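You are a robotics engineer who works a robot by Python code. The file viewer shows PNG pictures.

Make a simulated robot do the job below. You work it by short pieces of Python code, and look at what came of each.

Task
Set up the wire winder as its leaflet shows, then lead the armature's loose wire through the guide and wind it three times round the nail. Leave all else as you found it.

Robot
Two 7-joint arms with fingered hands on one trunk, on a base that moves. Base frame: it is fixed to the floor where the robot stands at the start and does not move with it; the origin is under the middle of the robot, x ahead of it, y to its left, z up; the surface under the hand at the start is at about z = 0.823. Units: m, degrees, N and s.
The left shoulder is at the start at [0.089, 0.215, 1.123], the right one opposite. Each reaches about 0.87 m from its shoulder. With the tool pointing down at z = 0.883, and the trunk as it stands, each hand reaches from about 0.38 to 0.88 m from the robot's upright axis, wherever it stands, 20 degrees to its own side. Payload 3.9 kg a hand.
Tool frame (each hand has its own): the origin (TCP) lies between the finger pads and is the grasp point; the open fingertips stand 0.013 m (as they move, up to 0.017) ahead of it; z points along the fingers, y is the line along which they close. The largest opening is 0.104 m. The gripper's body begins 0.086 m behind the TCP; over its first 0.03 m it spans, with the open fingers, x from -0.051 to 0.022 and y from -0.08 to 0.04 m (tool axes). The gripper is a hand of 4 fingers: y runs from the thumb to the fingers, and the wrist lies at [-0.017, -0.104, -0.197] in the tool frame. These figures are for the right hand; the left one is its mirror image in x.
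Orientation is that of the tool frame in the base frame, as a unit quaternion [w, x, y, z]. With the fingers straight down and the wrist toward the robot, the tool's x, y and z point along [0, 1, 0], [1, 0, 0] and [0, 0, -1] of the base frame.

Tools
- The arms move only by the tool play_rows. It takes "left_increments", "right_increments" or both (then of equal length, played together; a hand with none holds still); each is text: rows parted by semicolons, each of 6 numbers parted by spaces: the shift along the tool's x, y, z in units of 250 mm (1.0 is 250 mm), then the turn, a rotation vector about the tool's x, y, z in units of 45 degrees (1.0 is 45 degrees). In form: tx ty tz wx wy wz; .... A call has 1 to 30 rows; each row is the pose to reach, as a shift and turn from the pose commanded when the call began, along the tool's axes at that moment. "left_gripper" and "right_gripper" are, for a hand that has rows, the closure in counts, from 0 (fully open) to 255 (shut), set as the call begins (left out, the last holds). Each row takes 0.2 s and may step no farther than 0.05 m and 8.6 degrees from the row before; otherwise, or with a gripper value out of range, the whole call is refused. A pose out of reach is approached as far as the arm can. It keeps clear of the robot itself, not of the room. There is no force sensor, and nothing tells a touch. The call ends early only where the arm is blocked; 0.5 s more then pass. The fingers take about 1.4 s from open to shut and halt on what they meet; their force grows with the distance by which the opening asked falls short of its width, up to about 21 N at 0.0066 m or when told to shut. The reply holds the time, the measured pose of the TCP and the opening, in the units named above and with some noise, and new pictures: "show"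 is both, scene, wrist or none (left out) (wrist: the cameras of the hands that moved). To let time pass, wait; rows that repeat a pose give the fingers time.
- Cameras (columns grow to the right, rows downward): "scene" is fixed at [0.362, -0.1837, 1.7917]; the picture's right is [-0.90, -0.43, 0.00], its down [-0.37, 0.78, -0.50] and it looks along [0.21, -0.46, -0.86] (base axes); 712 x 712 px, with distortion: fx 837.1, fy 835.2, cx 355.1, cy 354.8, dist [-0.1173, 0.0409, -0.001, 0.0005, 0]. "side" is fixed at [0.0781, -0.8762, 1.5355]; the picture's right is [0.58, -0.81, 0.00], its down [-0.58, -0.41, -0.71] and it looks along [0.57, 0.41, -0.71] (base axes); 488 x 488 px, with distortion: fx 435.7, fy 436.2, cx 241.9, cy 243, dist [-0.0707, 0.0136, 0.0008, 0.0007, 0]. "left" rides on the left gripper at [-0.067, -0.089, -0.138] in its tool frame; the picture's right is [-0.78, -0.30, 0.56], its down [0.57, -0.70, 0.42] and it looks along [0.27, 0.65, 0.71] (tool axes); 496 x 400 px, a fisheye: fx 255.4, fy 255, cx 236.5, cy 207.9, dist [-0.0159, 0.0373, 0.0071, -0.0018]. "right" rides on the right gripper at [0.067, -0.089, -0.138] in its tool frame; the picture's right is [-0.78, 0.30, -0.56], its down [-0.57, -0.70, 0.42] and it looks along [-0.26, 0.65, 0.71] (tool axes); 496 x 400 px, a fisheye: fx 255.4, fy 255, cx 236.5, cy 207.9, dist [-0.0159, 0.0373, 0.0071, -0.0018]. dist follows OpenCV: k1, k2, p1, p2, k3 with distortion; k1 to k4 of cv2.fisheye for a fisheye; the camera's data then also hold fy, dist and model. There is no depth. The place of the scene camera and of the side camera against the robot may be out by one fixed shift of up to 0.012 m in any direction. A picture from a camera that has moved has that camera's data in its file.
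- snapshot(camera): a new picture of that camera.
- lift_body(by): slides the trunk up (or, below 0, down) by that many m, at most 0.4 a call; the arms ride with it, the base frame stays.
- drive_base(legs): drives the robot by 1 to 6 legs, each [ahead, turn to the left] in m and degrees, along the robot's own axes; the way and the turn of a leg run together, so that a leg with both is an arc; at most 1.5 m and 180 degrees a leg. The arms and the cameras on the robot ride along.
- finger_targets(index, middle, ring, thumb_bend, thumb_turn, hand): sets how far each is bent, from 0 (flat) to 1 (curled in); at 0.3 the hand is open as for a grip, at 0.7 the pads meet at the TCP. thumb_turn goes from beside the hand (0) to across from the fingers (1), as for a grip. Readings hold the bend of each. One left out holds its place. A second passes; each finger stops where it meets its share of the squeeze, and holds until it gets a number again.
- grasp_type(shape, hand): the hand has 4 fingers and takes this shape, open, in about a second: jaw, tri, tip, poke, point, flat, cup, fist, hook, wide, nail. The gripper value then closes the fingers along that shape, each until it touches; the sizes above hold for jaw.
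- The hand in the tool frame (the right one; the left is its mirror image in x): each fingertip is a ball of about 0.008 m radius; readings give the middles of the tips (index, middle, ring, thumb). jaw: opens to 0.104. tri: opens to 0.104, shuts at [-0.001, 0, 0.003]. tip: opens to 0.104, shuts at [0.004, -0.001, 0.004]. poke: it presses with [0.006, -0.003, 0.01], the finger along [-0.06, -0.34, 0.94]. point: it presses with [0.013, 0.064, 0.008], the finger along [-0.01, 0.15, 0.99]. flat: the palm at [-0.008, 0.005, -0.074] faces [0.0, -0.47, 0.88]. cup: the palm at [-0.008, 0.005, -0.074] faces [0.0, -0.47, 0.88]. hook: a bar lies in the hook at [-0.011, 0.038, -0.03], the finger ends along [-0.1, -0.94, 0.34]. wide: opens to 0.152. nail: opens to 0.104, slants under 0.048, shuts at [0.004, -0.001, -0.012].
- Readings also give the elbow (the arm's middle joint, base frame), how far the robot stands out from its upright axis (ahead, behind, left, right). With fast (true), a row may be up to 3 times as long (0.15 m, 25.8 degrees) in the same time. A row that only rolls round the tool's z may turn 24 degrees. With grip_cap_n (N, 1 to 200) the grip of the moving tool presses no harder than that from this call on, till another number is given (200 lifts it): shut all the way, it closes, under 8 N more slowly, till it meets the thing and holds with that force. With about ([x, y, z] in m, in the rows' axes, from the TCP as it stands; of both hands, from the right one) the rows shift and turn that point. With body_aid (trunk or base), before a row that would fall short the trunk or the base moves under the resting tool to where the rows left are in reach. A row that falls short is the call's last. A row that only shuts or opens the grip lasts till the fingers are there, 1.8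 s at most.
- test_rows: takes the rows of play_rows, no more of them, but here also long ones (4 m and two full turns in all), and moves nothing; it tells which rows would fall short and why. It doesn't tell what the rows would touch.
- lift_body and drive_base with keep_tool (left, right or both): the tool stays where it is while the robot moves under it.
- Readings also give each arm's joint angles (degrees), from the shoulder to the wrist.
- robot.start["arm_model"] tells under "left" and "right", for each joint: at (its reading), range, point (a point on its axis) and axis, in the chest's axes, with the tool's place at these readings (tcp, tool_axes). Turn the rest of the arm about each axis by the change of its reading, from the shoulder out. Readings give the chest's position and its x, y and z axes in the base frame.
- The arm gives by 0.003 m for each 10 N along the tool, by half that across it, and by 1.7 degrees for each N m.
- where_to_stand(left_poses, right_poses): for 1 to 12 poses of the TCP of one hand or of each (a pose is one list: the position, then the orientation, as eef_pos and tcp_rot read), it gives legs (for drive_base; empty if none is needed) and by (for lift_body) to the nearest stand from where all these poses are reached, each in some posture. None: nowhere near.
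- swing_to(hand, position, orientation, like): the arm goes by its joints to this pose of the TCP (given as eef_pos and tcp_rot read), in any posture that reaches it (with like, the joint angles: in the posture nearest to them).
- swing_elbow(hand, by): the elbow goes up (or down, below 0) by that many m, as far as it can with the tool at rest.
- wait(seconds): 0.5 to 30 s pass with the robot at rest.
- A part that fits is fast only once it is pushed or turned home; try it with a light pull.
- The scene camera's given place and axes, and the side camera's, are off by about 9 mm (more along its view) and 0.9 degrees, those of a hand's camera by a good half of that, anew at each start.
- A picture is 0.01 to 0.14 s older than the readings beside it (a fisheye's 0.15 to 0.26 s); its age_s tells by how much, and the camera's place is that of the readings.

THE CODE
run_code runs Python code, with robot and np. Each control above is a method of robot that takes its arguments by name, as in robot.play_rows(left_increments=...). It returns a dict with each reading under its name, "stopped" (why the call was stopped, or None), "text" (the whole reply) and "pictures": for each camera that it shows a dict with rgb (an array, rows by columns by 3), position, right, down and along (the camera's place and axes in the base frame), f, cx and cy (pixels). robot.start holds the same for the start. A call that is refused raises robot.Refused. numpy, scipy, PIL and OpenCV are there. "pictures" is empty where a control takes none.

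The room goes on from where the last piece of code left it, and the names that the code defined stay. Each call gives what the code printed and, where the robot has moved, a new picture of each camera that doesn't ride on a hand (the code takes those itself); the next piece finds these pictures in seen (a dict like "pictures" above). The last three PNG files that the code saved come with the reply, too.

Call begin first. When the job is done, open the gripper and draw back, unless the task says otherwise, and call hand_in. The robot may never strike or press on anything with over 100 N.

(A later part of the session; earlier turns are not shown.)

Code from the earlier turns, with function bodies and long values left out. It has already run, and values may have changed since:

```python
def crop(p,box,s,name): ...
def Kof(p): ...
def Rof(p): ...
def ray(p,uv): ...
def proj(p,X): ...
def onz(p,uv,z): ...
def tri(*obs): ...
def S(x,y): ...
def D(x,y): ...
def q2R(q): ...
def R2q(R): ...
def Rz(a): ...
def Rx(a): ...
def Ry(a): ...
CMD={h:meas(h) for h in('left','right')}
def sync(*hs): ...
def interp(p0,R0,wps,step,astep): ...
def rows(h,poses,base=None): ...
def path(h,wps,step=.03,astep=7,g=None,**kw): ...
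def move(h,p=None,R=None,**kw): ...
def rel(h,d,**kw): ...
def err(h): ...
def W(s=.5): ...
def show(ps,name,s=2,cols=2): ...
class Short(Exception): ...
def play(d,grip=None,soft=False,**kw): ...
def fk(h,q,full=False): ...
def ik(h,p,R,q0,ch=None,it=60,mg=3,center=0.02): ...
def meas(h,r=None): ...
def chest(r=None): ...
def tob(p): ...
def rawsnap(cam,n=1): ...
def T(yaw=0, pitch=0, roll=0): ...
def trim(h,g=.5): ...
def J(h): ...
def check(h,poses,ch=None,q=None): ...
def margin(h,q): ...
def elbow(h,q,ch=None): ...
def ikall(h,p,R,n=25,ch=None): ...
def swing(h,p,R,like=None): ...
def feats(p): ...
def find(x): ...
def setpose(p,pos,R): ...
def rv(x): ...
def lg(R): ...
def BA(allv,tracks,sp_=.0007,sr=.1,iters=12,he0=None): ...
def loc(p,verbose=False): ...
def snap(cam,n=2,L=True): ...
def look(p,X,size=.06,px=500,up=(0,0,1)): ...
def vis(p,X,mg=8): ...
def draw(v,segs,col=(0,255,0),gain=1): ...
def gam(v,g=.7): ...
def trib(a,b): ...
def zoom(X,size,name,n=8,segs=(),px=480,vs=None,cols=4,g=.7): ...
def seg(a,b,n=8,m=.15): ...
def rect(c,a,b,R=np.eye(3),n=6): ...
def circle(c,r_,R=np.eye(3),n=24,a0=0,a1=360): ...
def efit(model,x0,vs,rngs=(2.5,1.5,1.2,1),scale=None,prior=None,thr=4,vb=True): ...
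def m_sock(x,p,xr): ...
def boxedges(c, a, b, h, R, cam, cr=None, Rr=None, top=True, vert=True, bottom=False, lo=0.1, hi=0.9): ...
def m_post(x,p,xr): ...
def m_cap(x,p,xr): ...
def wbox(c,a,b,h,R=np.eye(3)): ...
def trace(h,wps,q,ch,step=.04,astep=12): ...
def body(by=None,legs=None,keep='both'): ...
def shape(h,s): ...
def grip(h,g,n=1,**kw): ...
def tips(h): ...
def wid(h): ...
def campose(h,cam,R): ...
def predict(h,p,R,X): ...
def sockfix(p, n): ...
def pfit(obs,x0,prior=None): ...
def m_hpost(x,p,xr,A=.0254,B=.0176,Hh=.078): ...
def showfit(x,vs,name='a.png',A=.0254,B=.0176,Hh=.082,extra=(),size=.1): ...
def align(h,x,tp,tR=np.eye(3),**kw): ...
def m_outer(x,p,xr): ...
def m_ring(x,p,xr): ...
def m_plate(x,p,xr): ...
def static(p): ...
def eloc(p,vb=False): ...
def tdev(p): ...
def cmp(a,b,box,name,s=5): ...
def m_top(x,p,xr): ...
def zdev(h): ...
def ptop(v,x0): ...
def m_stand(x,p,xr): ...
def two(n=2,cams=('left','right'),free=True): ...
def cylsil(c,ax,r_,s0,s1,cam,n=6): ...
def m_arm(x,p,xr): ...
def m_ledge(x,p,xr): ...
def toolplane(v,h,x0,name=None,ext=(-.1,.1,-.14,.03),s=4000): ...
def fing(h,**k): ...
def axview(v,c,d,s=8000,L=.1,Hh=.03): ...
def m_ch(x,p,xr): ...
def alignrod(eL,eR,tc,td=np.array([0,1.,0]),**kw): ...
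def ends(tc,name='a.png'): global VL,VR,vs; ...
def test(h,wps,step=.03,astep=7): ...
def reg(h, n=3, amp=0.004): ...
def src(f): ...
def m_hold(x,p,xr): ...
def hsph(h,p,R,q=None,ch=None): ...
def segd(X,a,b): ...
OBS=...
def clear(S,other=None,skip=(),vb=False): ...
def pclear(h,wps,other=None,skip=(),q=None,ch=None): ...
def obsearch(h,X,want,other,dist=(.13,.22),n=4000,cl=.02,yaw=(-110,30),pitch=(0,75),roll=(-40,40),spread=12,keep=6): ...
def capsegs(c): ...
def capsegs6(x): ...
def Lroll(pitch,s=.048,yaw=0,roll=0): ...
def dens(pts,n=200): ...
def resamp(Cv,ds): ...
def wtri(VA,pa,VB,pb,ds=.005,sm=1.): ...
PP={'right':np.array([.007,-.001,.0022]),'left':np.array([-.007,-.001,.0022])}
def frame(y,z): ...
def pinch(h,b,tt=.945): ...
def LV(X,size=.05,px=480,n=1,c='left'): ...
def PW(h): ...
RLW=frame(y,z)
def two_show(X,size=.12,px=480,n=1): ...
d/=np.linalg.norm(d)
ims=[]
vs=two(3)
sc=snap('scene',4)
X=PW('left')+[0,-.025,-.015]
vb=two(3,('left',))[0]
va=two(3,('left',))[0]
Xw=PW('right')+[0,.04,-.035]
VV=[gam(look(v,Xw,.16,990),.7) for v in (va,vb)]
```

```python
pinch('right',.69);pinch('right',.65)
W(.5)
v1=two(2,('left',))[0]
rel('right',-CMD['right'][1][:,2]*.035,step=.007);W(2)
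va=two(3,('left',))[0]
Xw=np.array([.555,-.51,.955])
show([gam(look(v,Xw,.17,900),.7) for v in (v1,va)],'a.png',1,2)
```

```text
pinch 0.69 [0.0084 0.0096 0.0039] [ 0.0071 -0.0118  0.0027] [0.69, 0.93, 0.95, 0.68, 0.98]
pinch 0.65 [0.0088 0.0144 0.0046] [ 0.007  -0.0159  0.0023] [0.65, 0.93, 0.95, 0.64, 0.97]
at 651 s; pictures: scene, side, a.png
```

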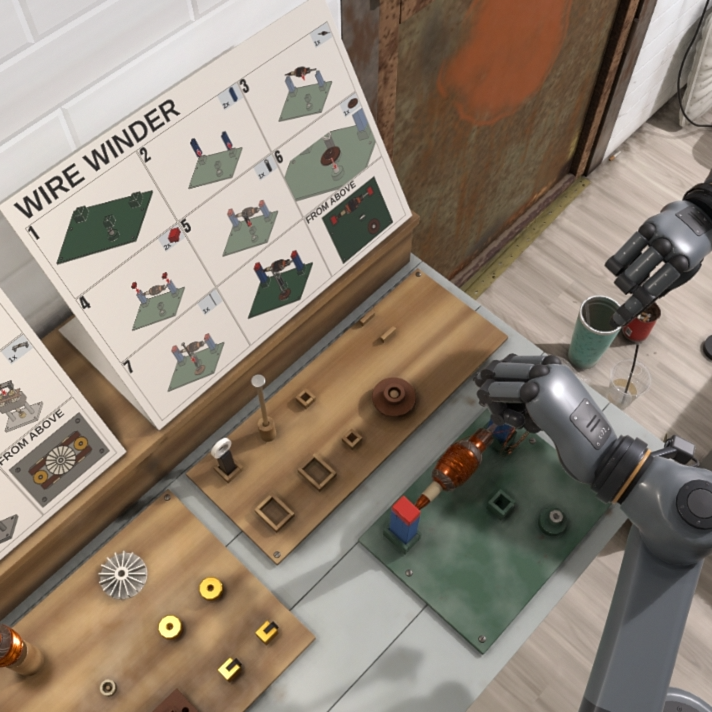

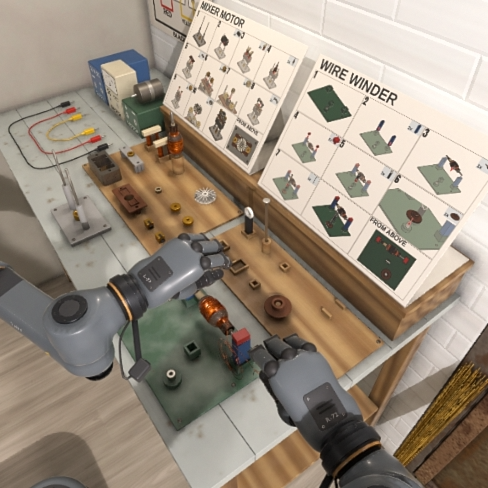

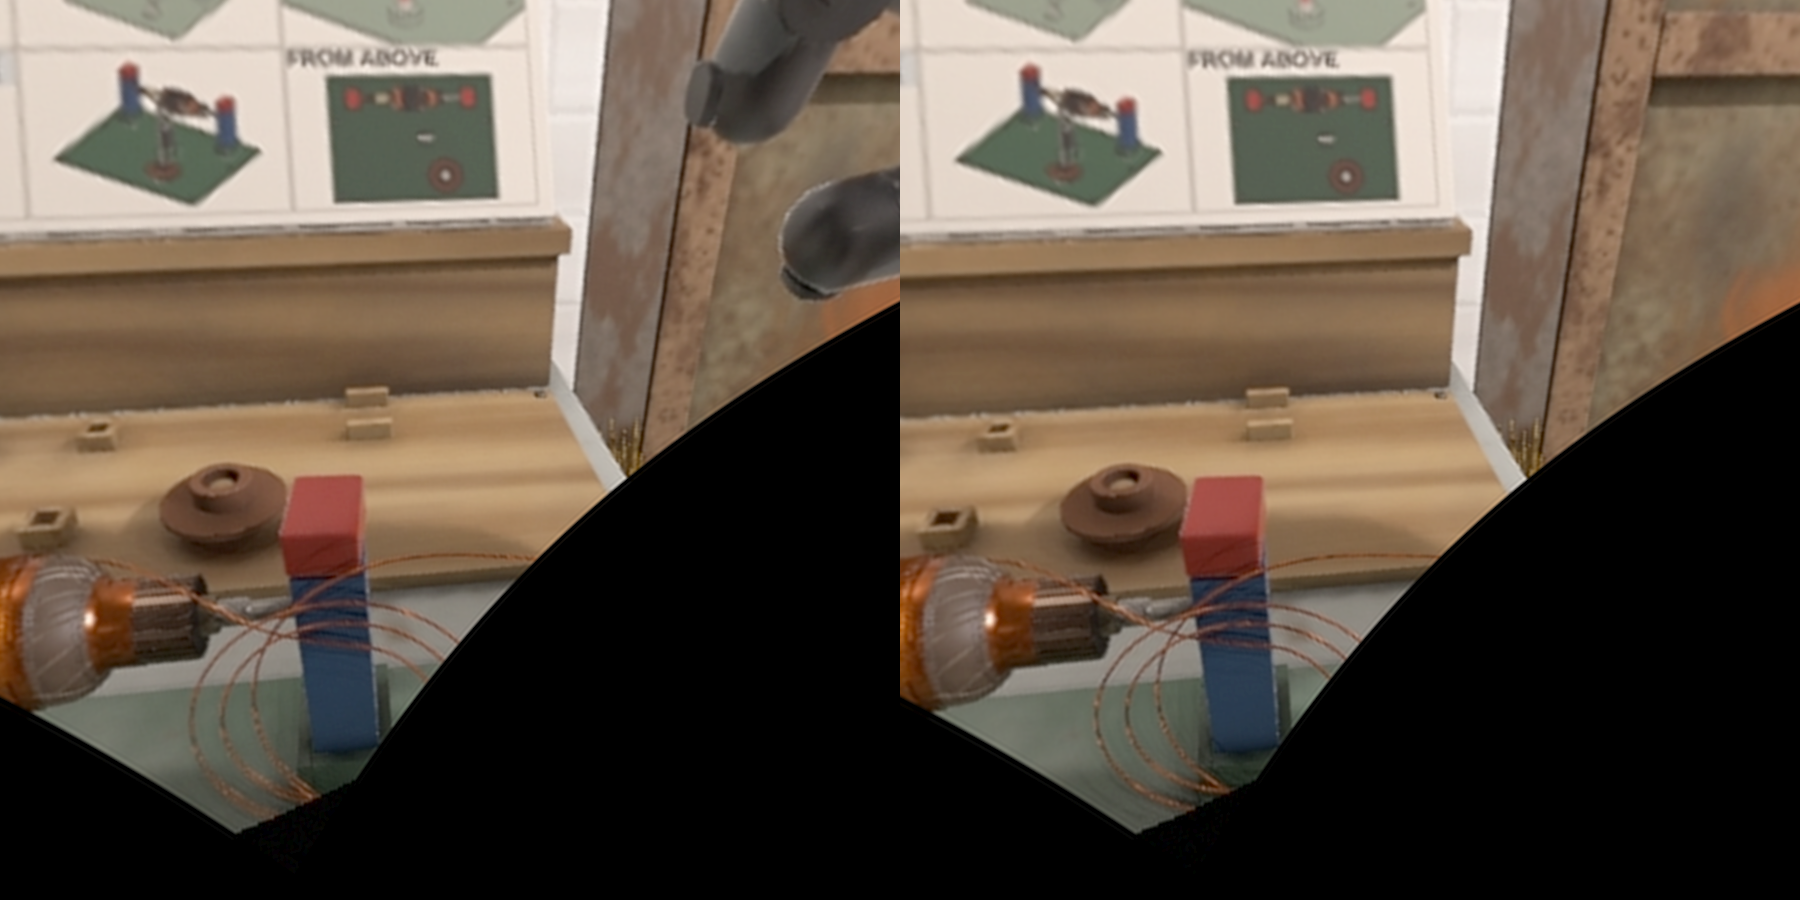

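```python
move('right',np.array([.56,-.62,1.03]),T(80,40,-10),step=.02)
move('left',np.array([.60,-.45,.96]),T(-18,42,15),step=.015);W(.5)
va=two(3,('left',))[0]
move('left',np.array([.585,-.40,.985]),T(-50,35,20),step=.015);W(.5)
vb=two(3,('left',))[0]
vr=two(3,('right',))[0]
Xw=np.array([.565,-.49,.875])
VV=[gam(look(v,Xw,.15,990),.7) for v in (va,vb,vr)]
show(VV[:2],'a.png',1,2);show(VV[2:],'b.png',1,2)
```

```text
at 656 s; pictures: scene, side, a.png, b.png
```

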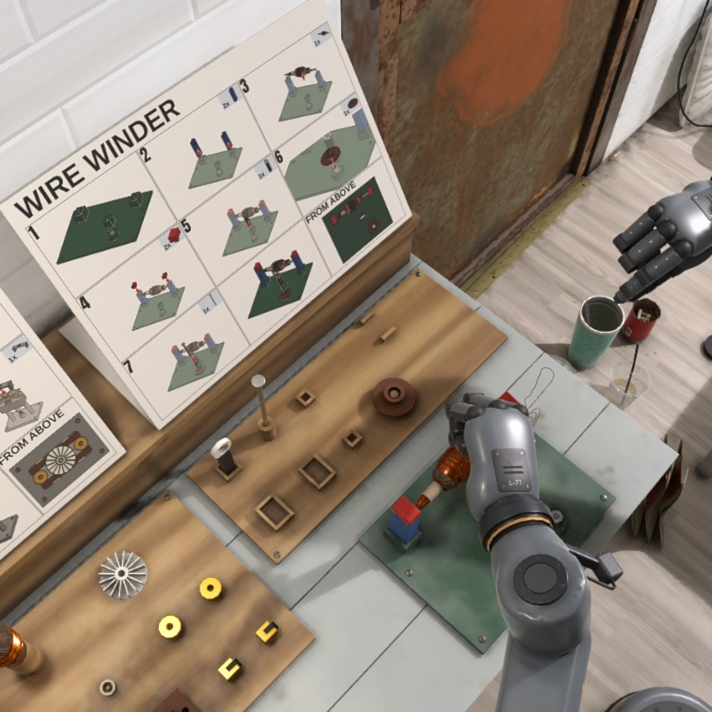

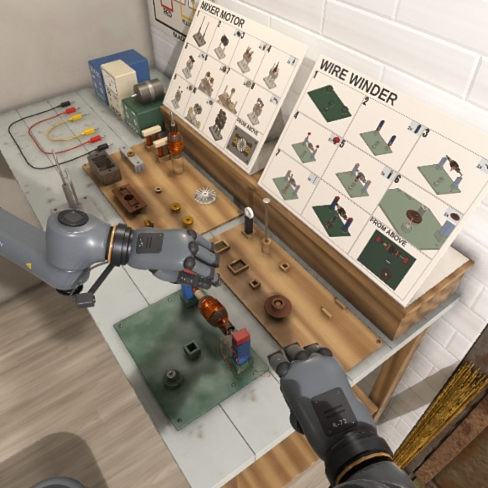

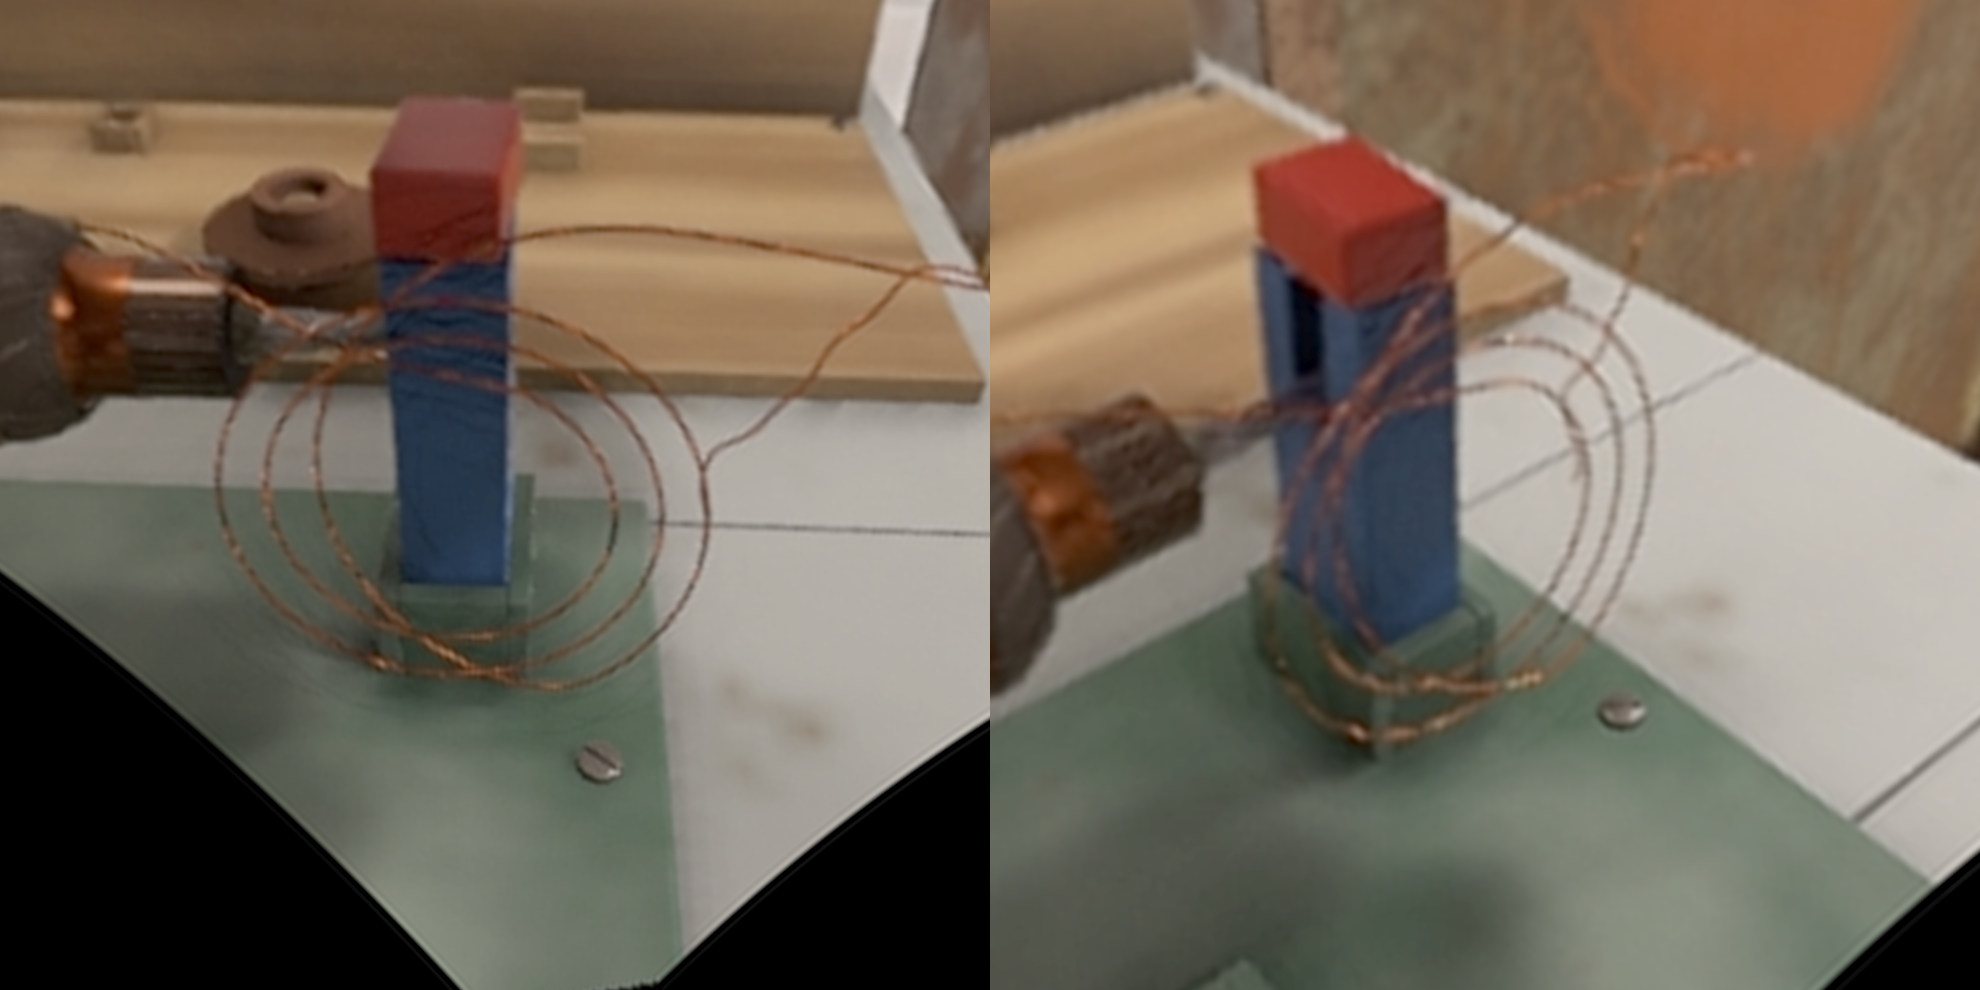

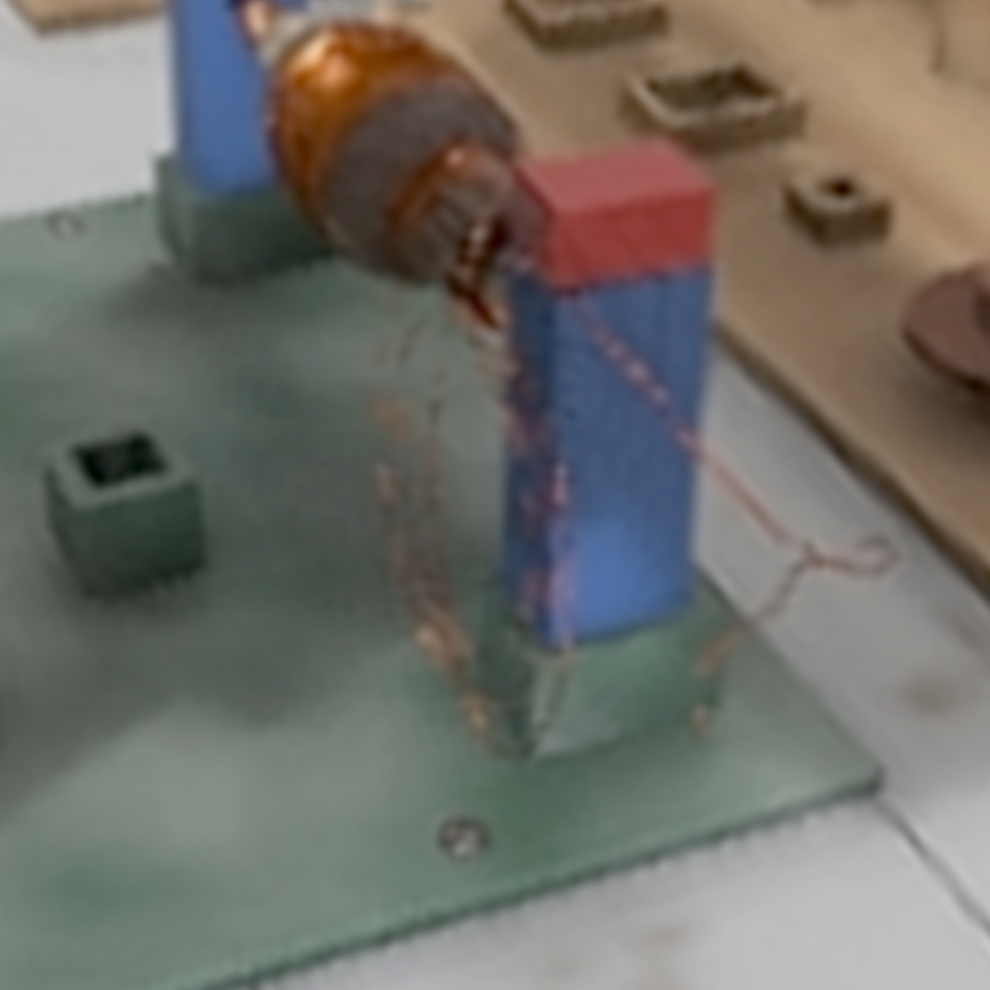

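```python
Xw=np.array([.575,-.54,.895])
VV=[gam(look(v,Xw,.1,660),.7) for v in (va,vb,vr)]
show(VV,'a.png',1,3)
```

```text
at 656 s; pictures: a.png
```

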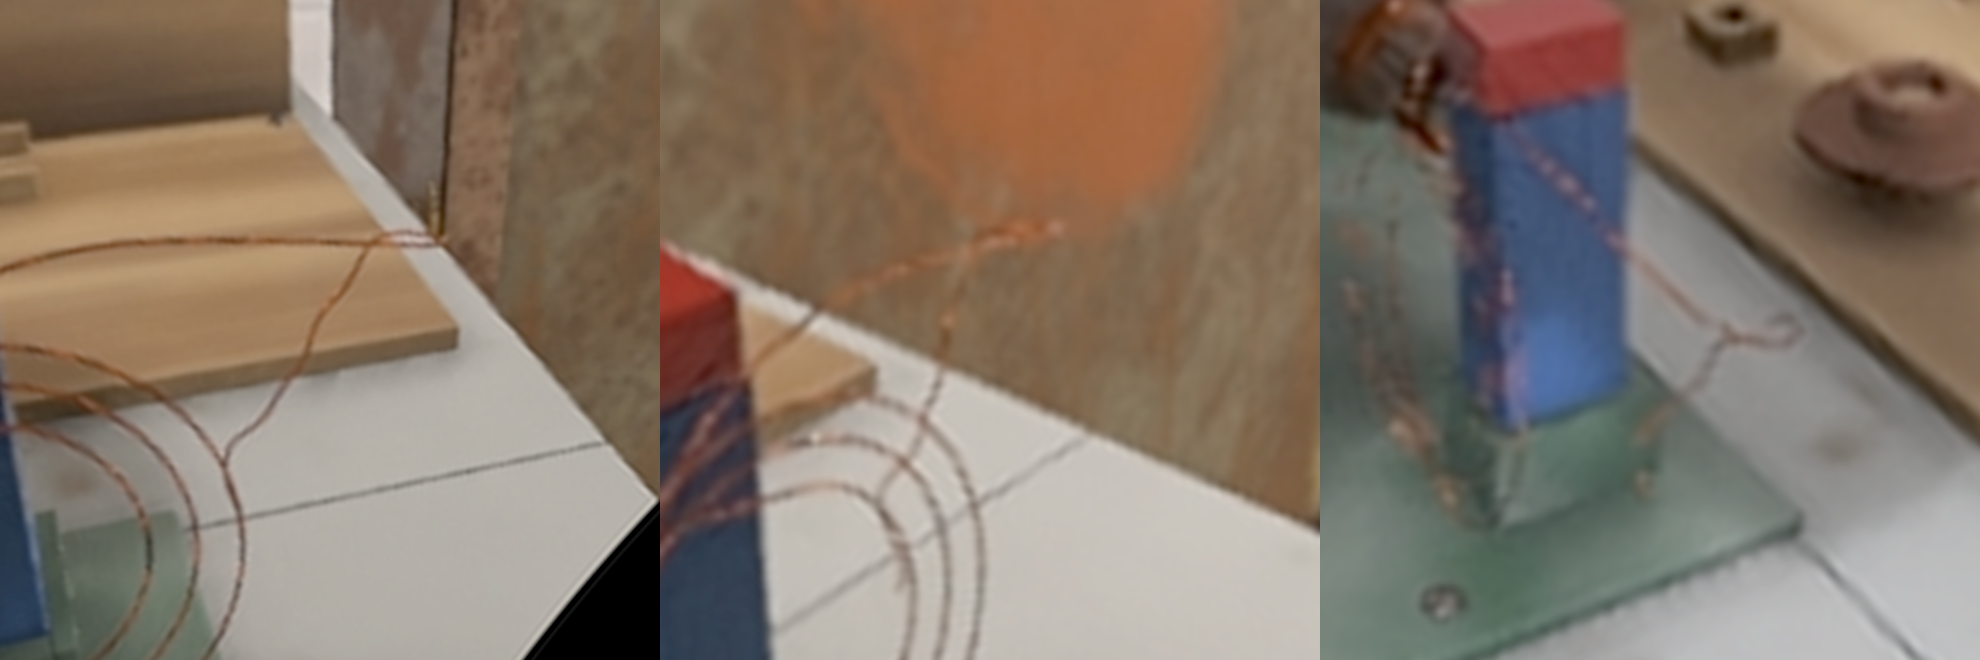

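```python
WC=wtri(VV[0],[(440,238),(400,243),(300,241),(200,241),(100,248),(0,272)],VV[2],[(480,332),(445,343),(400,325),(350,285),(300,240),(250,185),(190,125)],ds=.005);print(np.round(WC,4))
WT=wtri(VV[0],[(243,530),(226,465),(232,443),(262,420),(298,370),(320,320),(350,280),(378,238),(410,232),(440,238)],VV[2],[(325,497),(322,450),(330,430),(352,408),(385,385),(405,345),(430,330),(455,320),(472,319),(480,332)],ds=.005,sm=.3);print(np.round(WT,4))
show([draw(V,[WC,WT]) for V in VV],'a.png',1,3)
```

```text
rms mm 0.23 end gap 2.0
[[ 0.5867 -0.562   0.9021]
 [ 0.5821 -0.5609  0.9035]
 [ 0.5779 -0.5588  0.9054]
 [ 0.5748 -0.5556  0.9075]
 [ 0.5727 -0.5514  0.9092]
 [ 0.5714 -0.5468  0.9106]
 [ 0.5706 -0.542   0.9118]
 [ 0.57   -0.5372  0.9129]
 [ 0.5697 -0.5323  0.914 ]
 [ 0.5694 -0.5274  0.915 ]
 [ 0.5692 -0.5225  0.9159]
 [ 0.569  -0.5175  0.9166]
 [ 0.5688 -0.5126  0.9172]]
rms mm 0.18 end gap 1.7
[[ 0.5824 -0.5269  0.8507]
 [ 0.5821 -0.5254  0.8555]
 [ 0.5836 -0.5246  0.8601]
 [ 0.5861 -0.5252  0.8644]
 [ 0.5875 -0.5279  0.8682]
 [ 0.5871 -0.5317  0.8715]
 [ 0.5867 -0.5351  0.875 ]
 [ 0.5868 -0.5378  0.8793]
 [ 0.587  -0.5398  0.8838]
 [ 0.5872 -0.542   0.8883]
 [ 0.5877 -0.545   0.8923]
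 [ 0.5891 -0.5485  0.8956]
 [ 0.5921 -0.5517  0.8978]]
at 656 s; pictures: a.png
```

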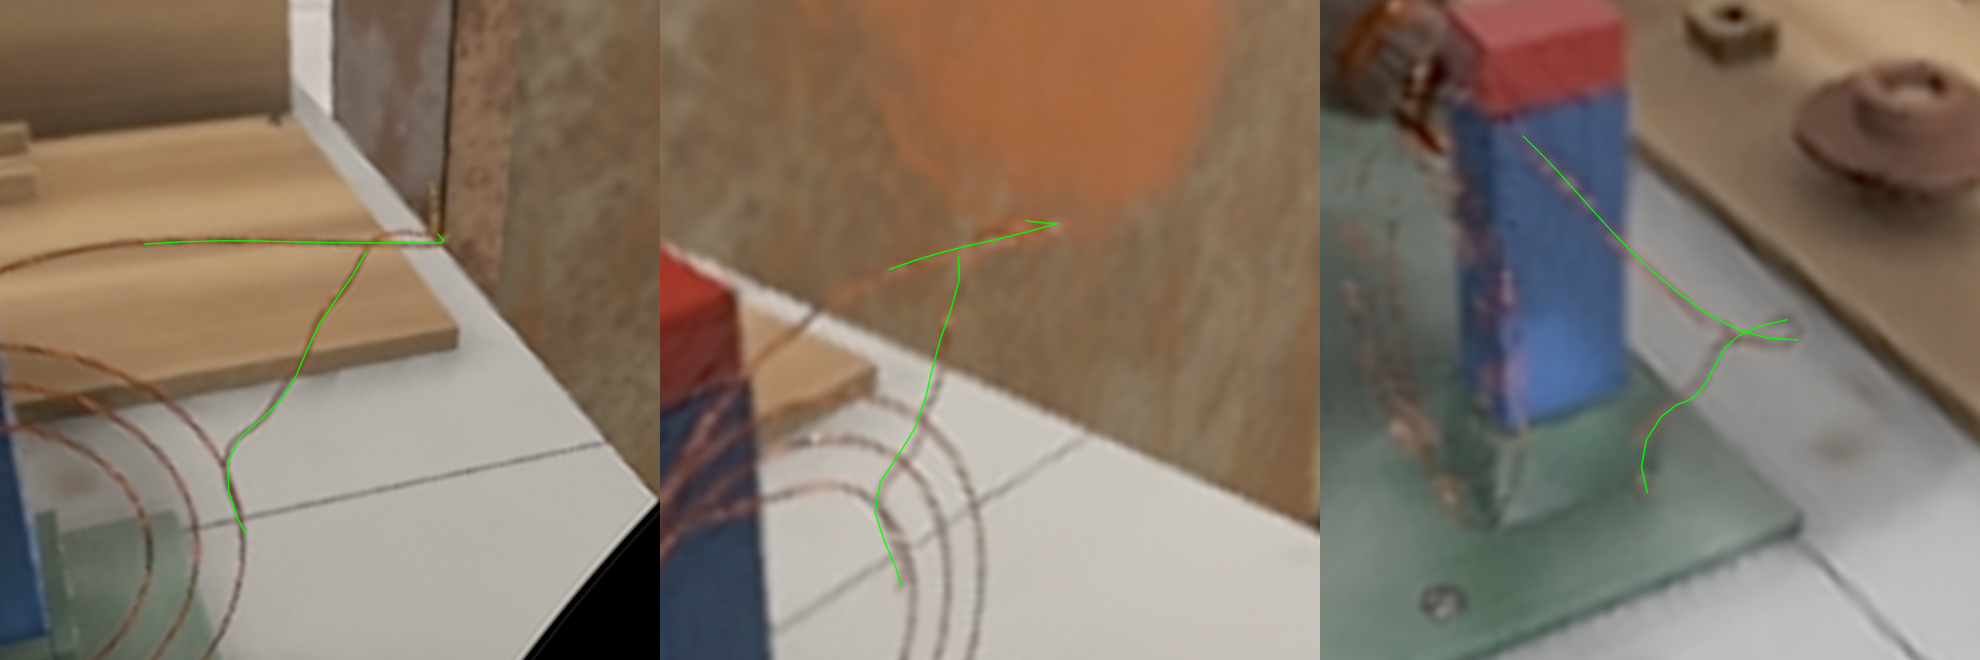

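```python
Xp=np.array([.5695,-.533,.9130]);RP=Rx(12)@T(10,0)
print(RP.T.round(2))
pP=Xp-RP@PP['right']
q=check('right',interp(*CMD['right'],[(pP+[0,0,.04],RP),(pP,RP)],.02,8))[-1];print(q)
SR=hsph('right',pP,RP,q[0])
OBS['coil']=([.555,-.465,.865],[.555,-.5,.865],.035)
res=obsearch('left',Xp,[-.75,.6,.2],SR,dist=(.1,.2),n=14000,yaw=(-100,10),pitch=(20,80),roll=(-30,50),spread=15)
```

```text
[[-0.17  0.96  0.2 ]
 [ 0.98  0.17  0.04]
 [ 0.    0.21 -0.98]]
(array([ 23.,  44., -35., 110.,  34., -61.,  43.]), np.float64(0.0))
0 [-60.  60.  39.] [ 0.646 -0.482  0.98 ] [418. 213.] 0.115 [-0.76  0.62  0.2 ] 0.023 postR [  35.   23.  -54.   72. -101.  -29.  125.] 46
1 [-71.  71.  44.] [ 0.643 -0.504  1.007] [436. 301.] 0.103 [-0.79  0.56  0.26] 0.022 other [ 15. -12. -24.  73. -13.  22.  -5.] 11
2 [-69.  65.  38.] [ 0.659 -0.497  0.981] [425. 218.] 0.106 [-0.64  0.75  0.15] 0.025 postR [ 19. -11. -19.  66. -32.  22.  14.] 12
3 [-50.  74.  17.] [ 0.656 -0.499  0.994] [438. 291.] 0.104 [-0.7   0.67  0.26] 0.029 other [ 18. -11. -20.  67. -19.  25.  11.] 12
4 [-46.  56.  29.] [ 0.66  -0.486  0.979] [436. 239.] 0.104 [-0.77  0.51  0.39] 0.025 other [ 31.  14. -46.  72. -88. -25. 104.] 37
5 [-61.  62.  34.] [ 0.657 -0.492  0.984] [434. 229.] 0.11 [-0.68  0.68  0.26] 0.029 postR [ 16. -12. -20.  72. -33.  14.  13.] 11
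at 656 s; pictures: none, as the robot has not moved
```

```python
pl,Rl=res[4][0]+[-.015,.025,-.003],res[4][1]
wl=[(pl+[-.02,.02,.01],Rl),(pl,Rl)]
print(pclear('left',wl,SR));path('left',wl,step=.015)
SL=hsph('left',*CMD['left'],J('left'))
wr=[(np.array([.56,-.585,.99]),T(35,15,0)),(pP+[0,0,.04],RP),(pP+[0,0,.015],RP)]
print(pclear('right',wr,SL,skip=('coil',)))
path('right',wr,step=.015);pinch('right',.67);reg('right')
vs=two(3);print(tdev(vs[0]),tdev(vs[1]))
VV=[gam(look(v,Xp,.07,800),.7) for v in vs]
show([draw(V,[WC,[PW('right')]]) for V in VV],'a.png',1,2)
```

```text
(np.float64(0.031), 'postR', 'margin', 40, 'err', np.float64(0.0), array([ 27.,  18., -45.,  78., -88., -24., 104.]))
(np.float64(0.022), 'postR', 'margin', 24, 'err', np.float64(0.0), array([ 21.,  40., -30., 111.,  33., -66.,  40.]))
pinch 0.67 [0.0076 0.0119 0.0037] [ 0.0075 -0.0138  0.0032] [0.67, 0.93, 0.95, 0.66, 0.97]
reg right [ 0.3    -1.6444 -0.2889] [-0.0433  0.025   0.3183]
(array([ 0.4, -0.2,  1. ]), array([0.09, 0.05, 0.31])) (array([-0.6, -0.1,  0.6]), array([ 0.03, -0.03, -0.08]))
at 665 s; pictures: scene, side, a.png
```

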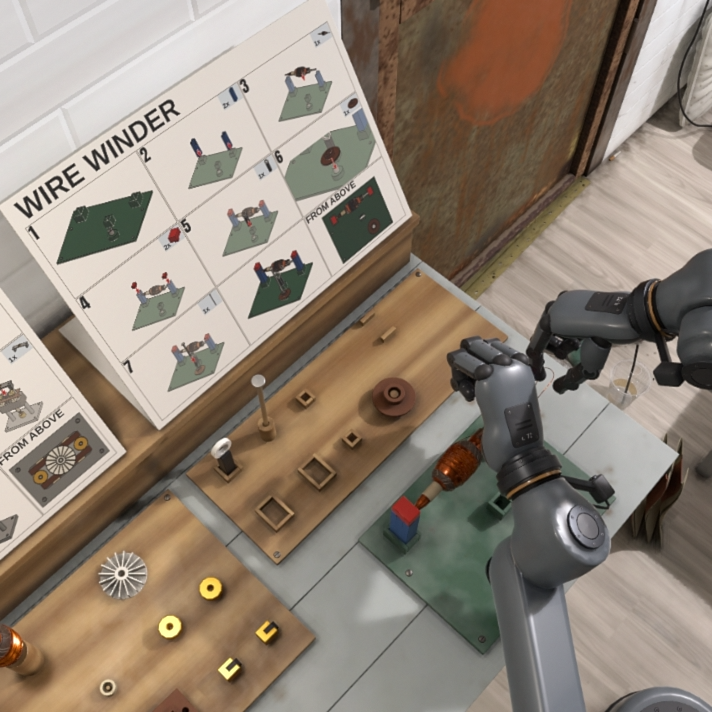

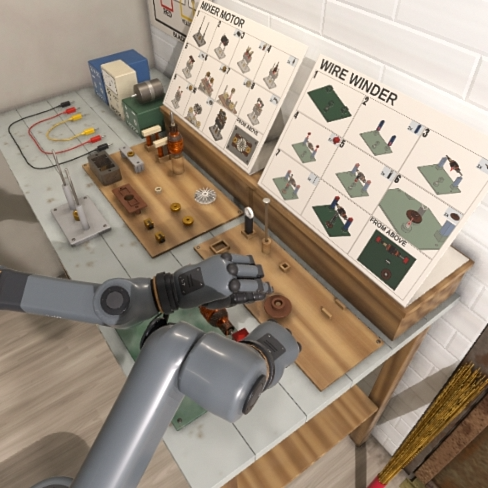

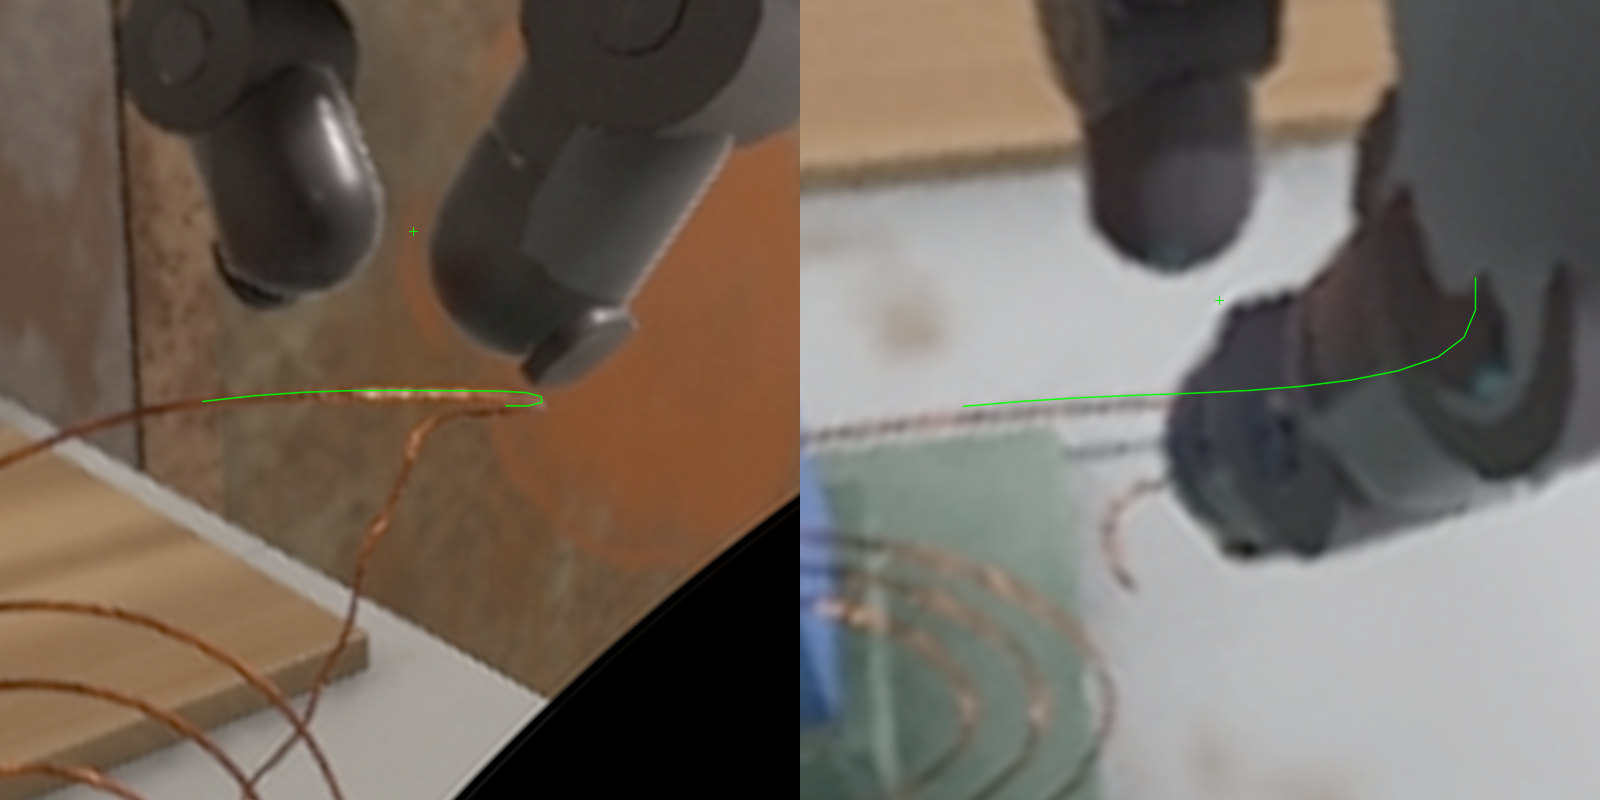

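```python
rel('right',[-.001,0,-.0155],step=.004);W(.5)
X=PW('right')
ims=[draw(LV(X,.04),[[X]])]
for b in (.695,.706,.712):
    pinch('right',b);ims.append(LV(X,.04))
W(5);ims.append(LV(X,.04))
rel('right',[0,0,.008],step=.002);W(.5);ims.append(LV(PW('right'),.04))
rel('right',[0,-.01,0],step=.002);W(.5);ims.append(LV(PW('right'),.04))
W(5);ims.append(LV(PW('right'),.04))
show(ims,'a.png',1,4)
```

```text
pinch 0.695 [0.0084 0.0093 0.0043] [ 0.0073 -0.0111  0.0039] [0.69, 0.93, 0.95, 0.68, 0.97]
pinch 0.706 [0.0068 0.0078 0.0039] [ 0.0066 -0.0101  0.0023] [0.7, 0.93, 0.95, 0.68, 0.98]
pinch 0.712 [0.0067 0.006  0.003 ] [ 0.0075 -0.0078  0.0026] [0.71, 0.93, 0.95, 0.71, 0.97]
at 683 s; pictures: scene, side, a.png
```

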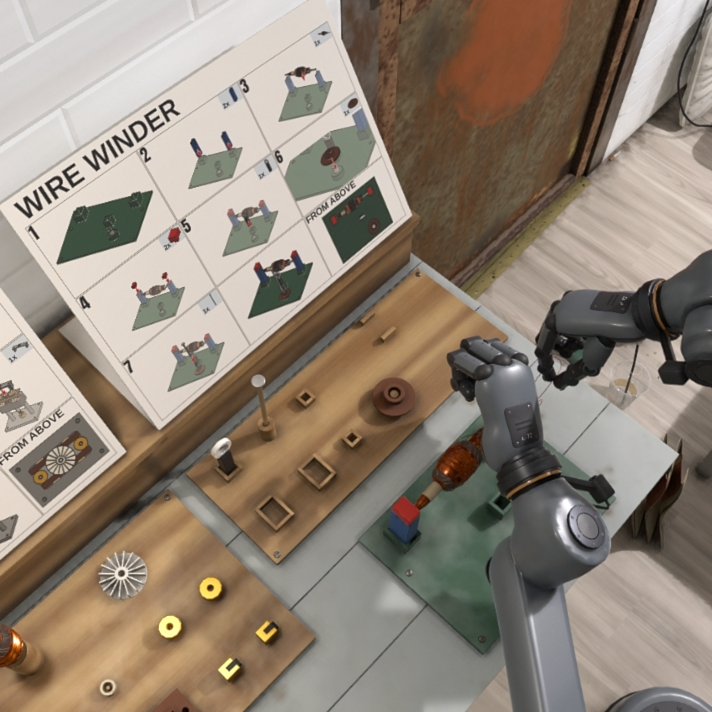

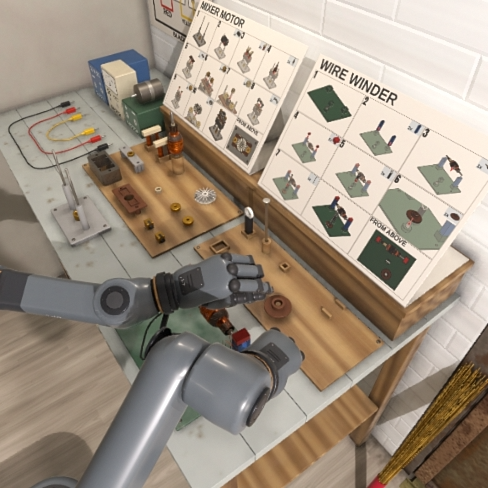

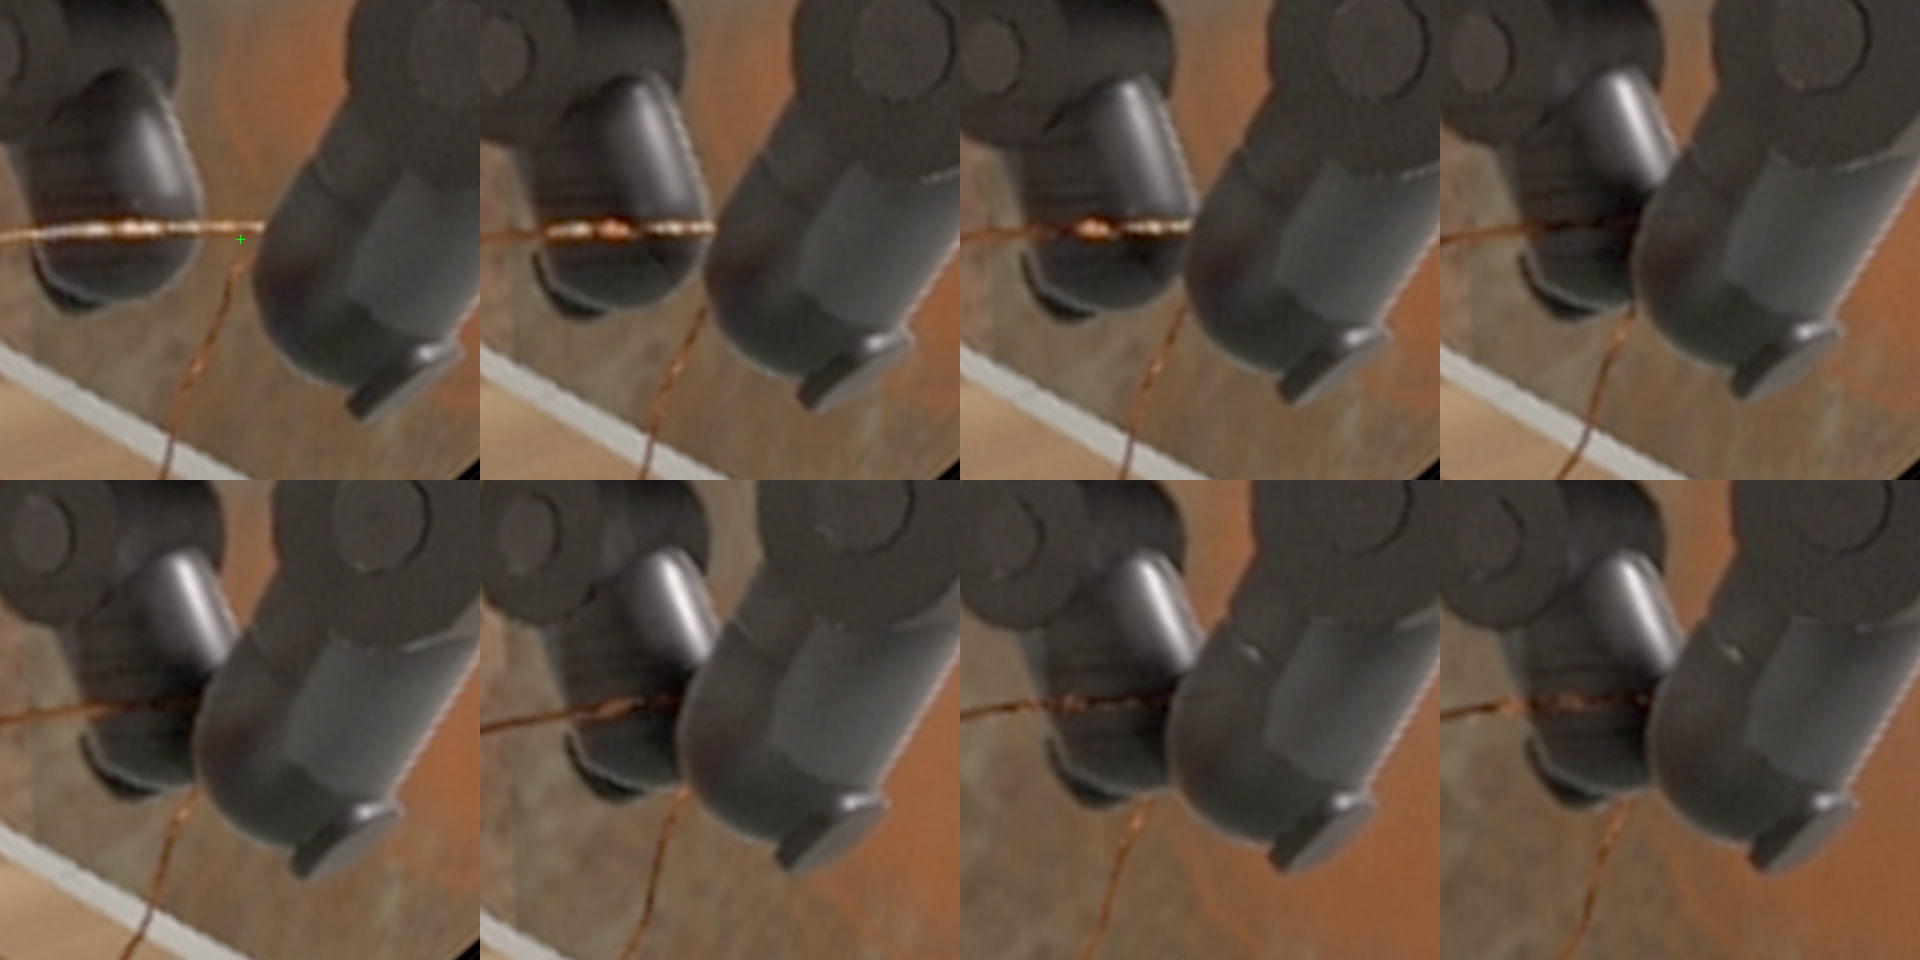

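```python
ims=[LV(PW('right')-[0,0,.015],.08)]
for d in ([0,-.02,.005],[0,-.02,.01],[-.01,-.02,.01]):
    rel('right',d,step=.005);W(.5);ims.append(LV(PW('right')-[0,0,.015],.08))
W(5);ims.append(LV(PW('right')-[0,0,.015],.08))
v=two(2,('right',))[0];ims.append(gam(look(v,PW('right')+[0,.05,-.03],.18,480)))
show(ims,'a.png',1.3,3)
print(PW('right'))
```

```text
[ 0.5588 -0.6047  0.9452]
at 693 s; pictures: scene, side, a.png
```

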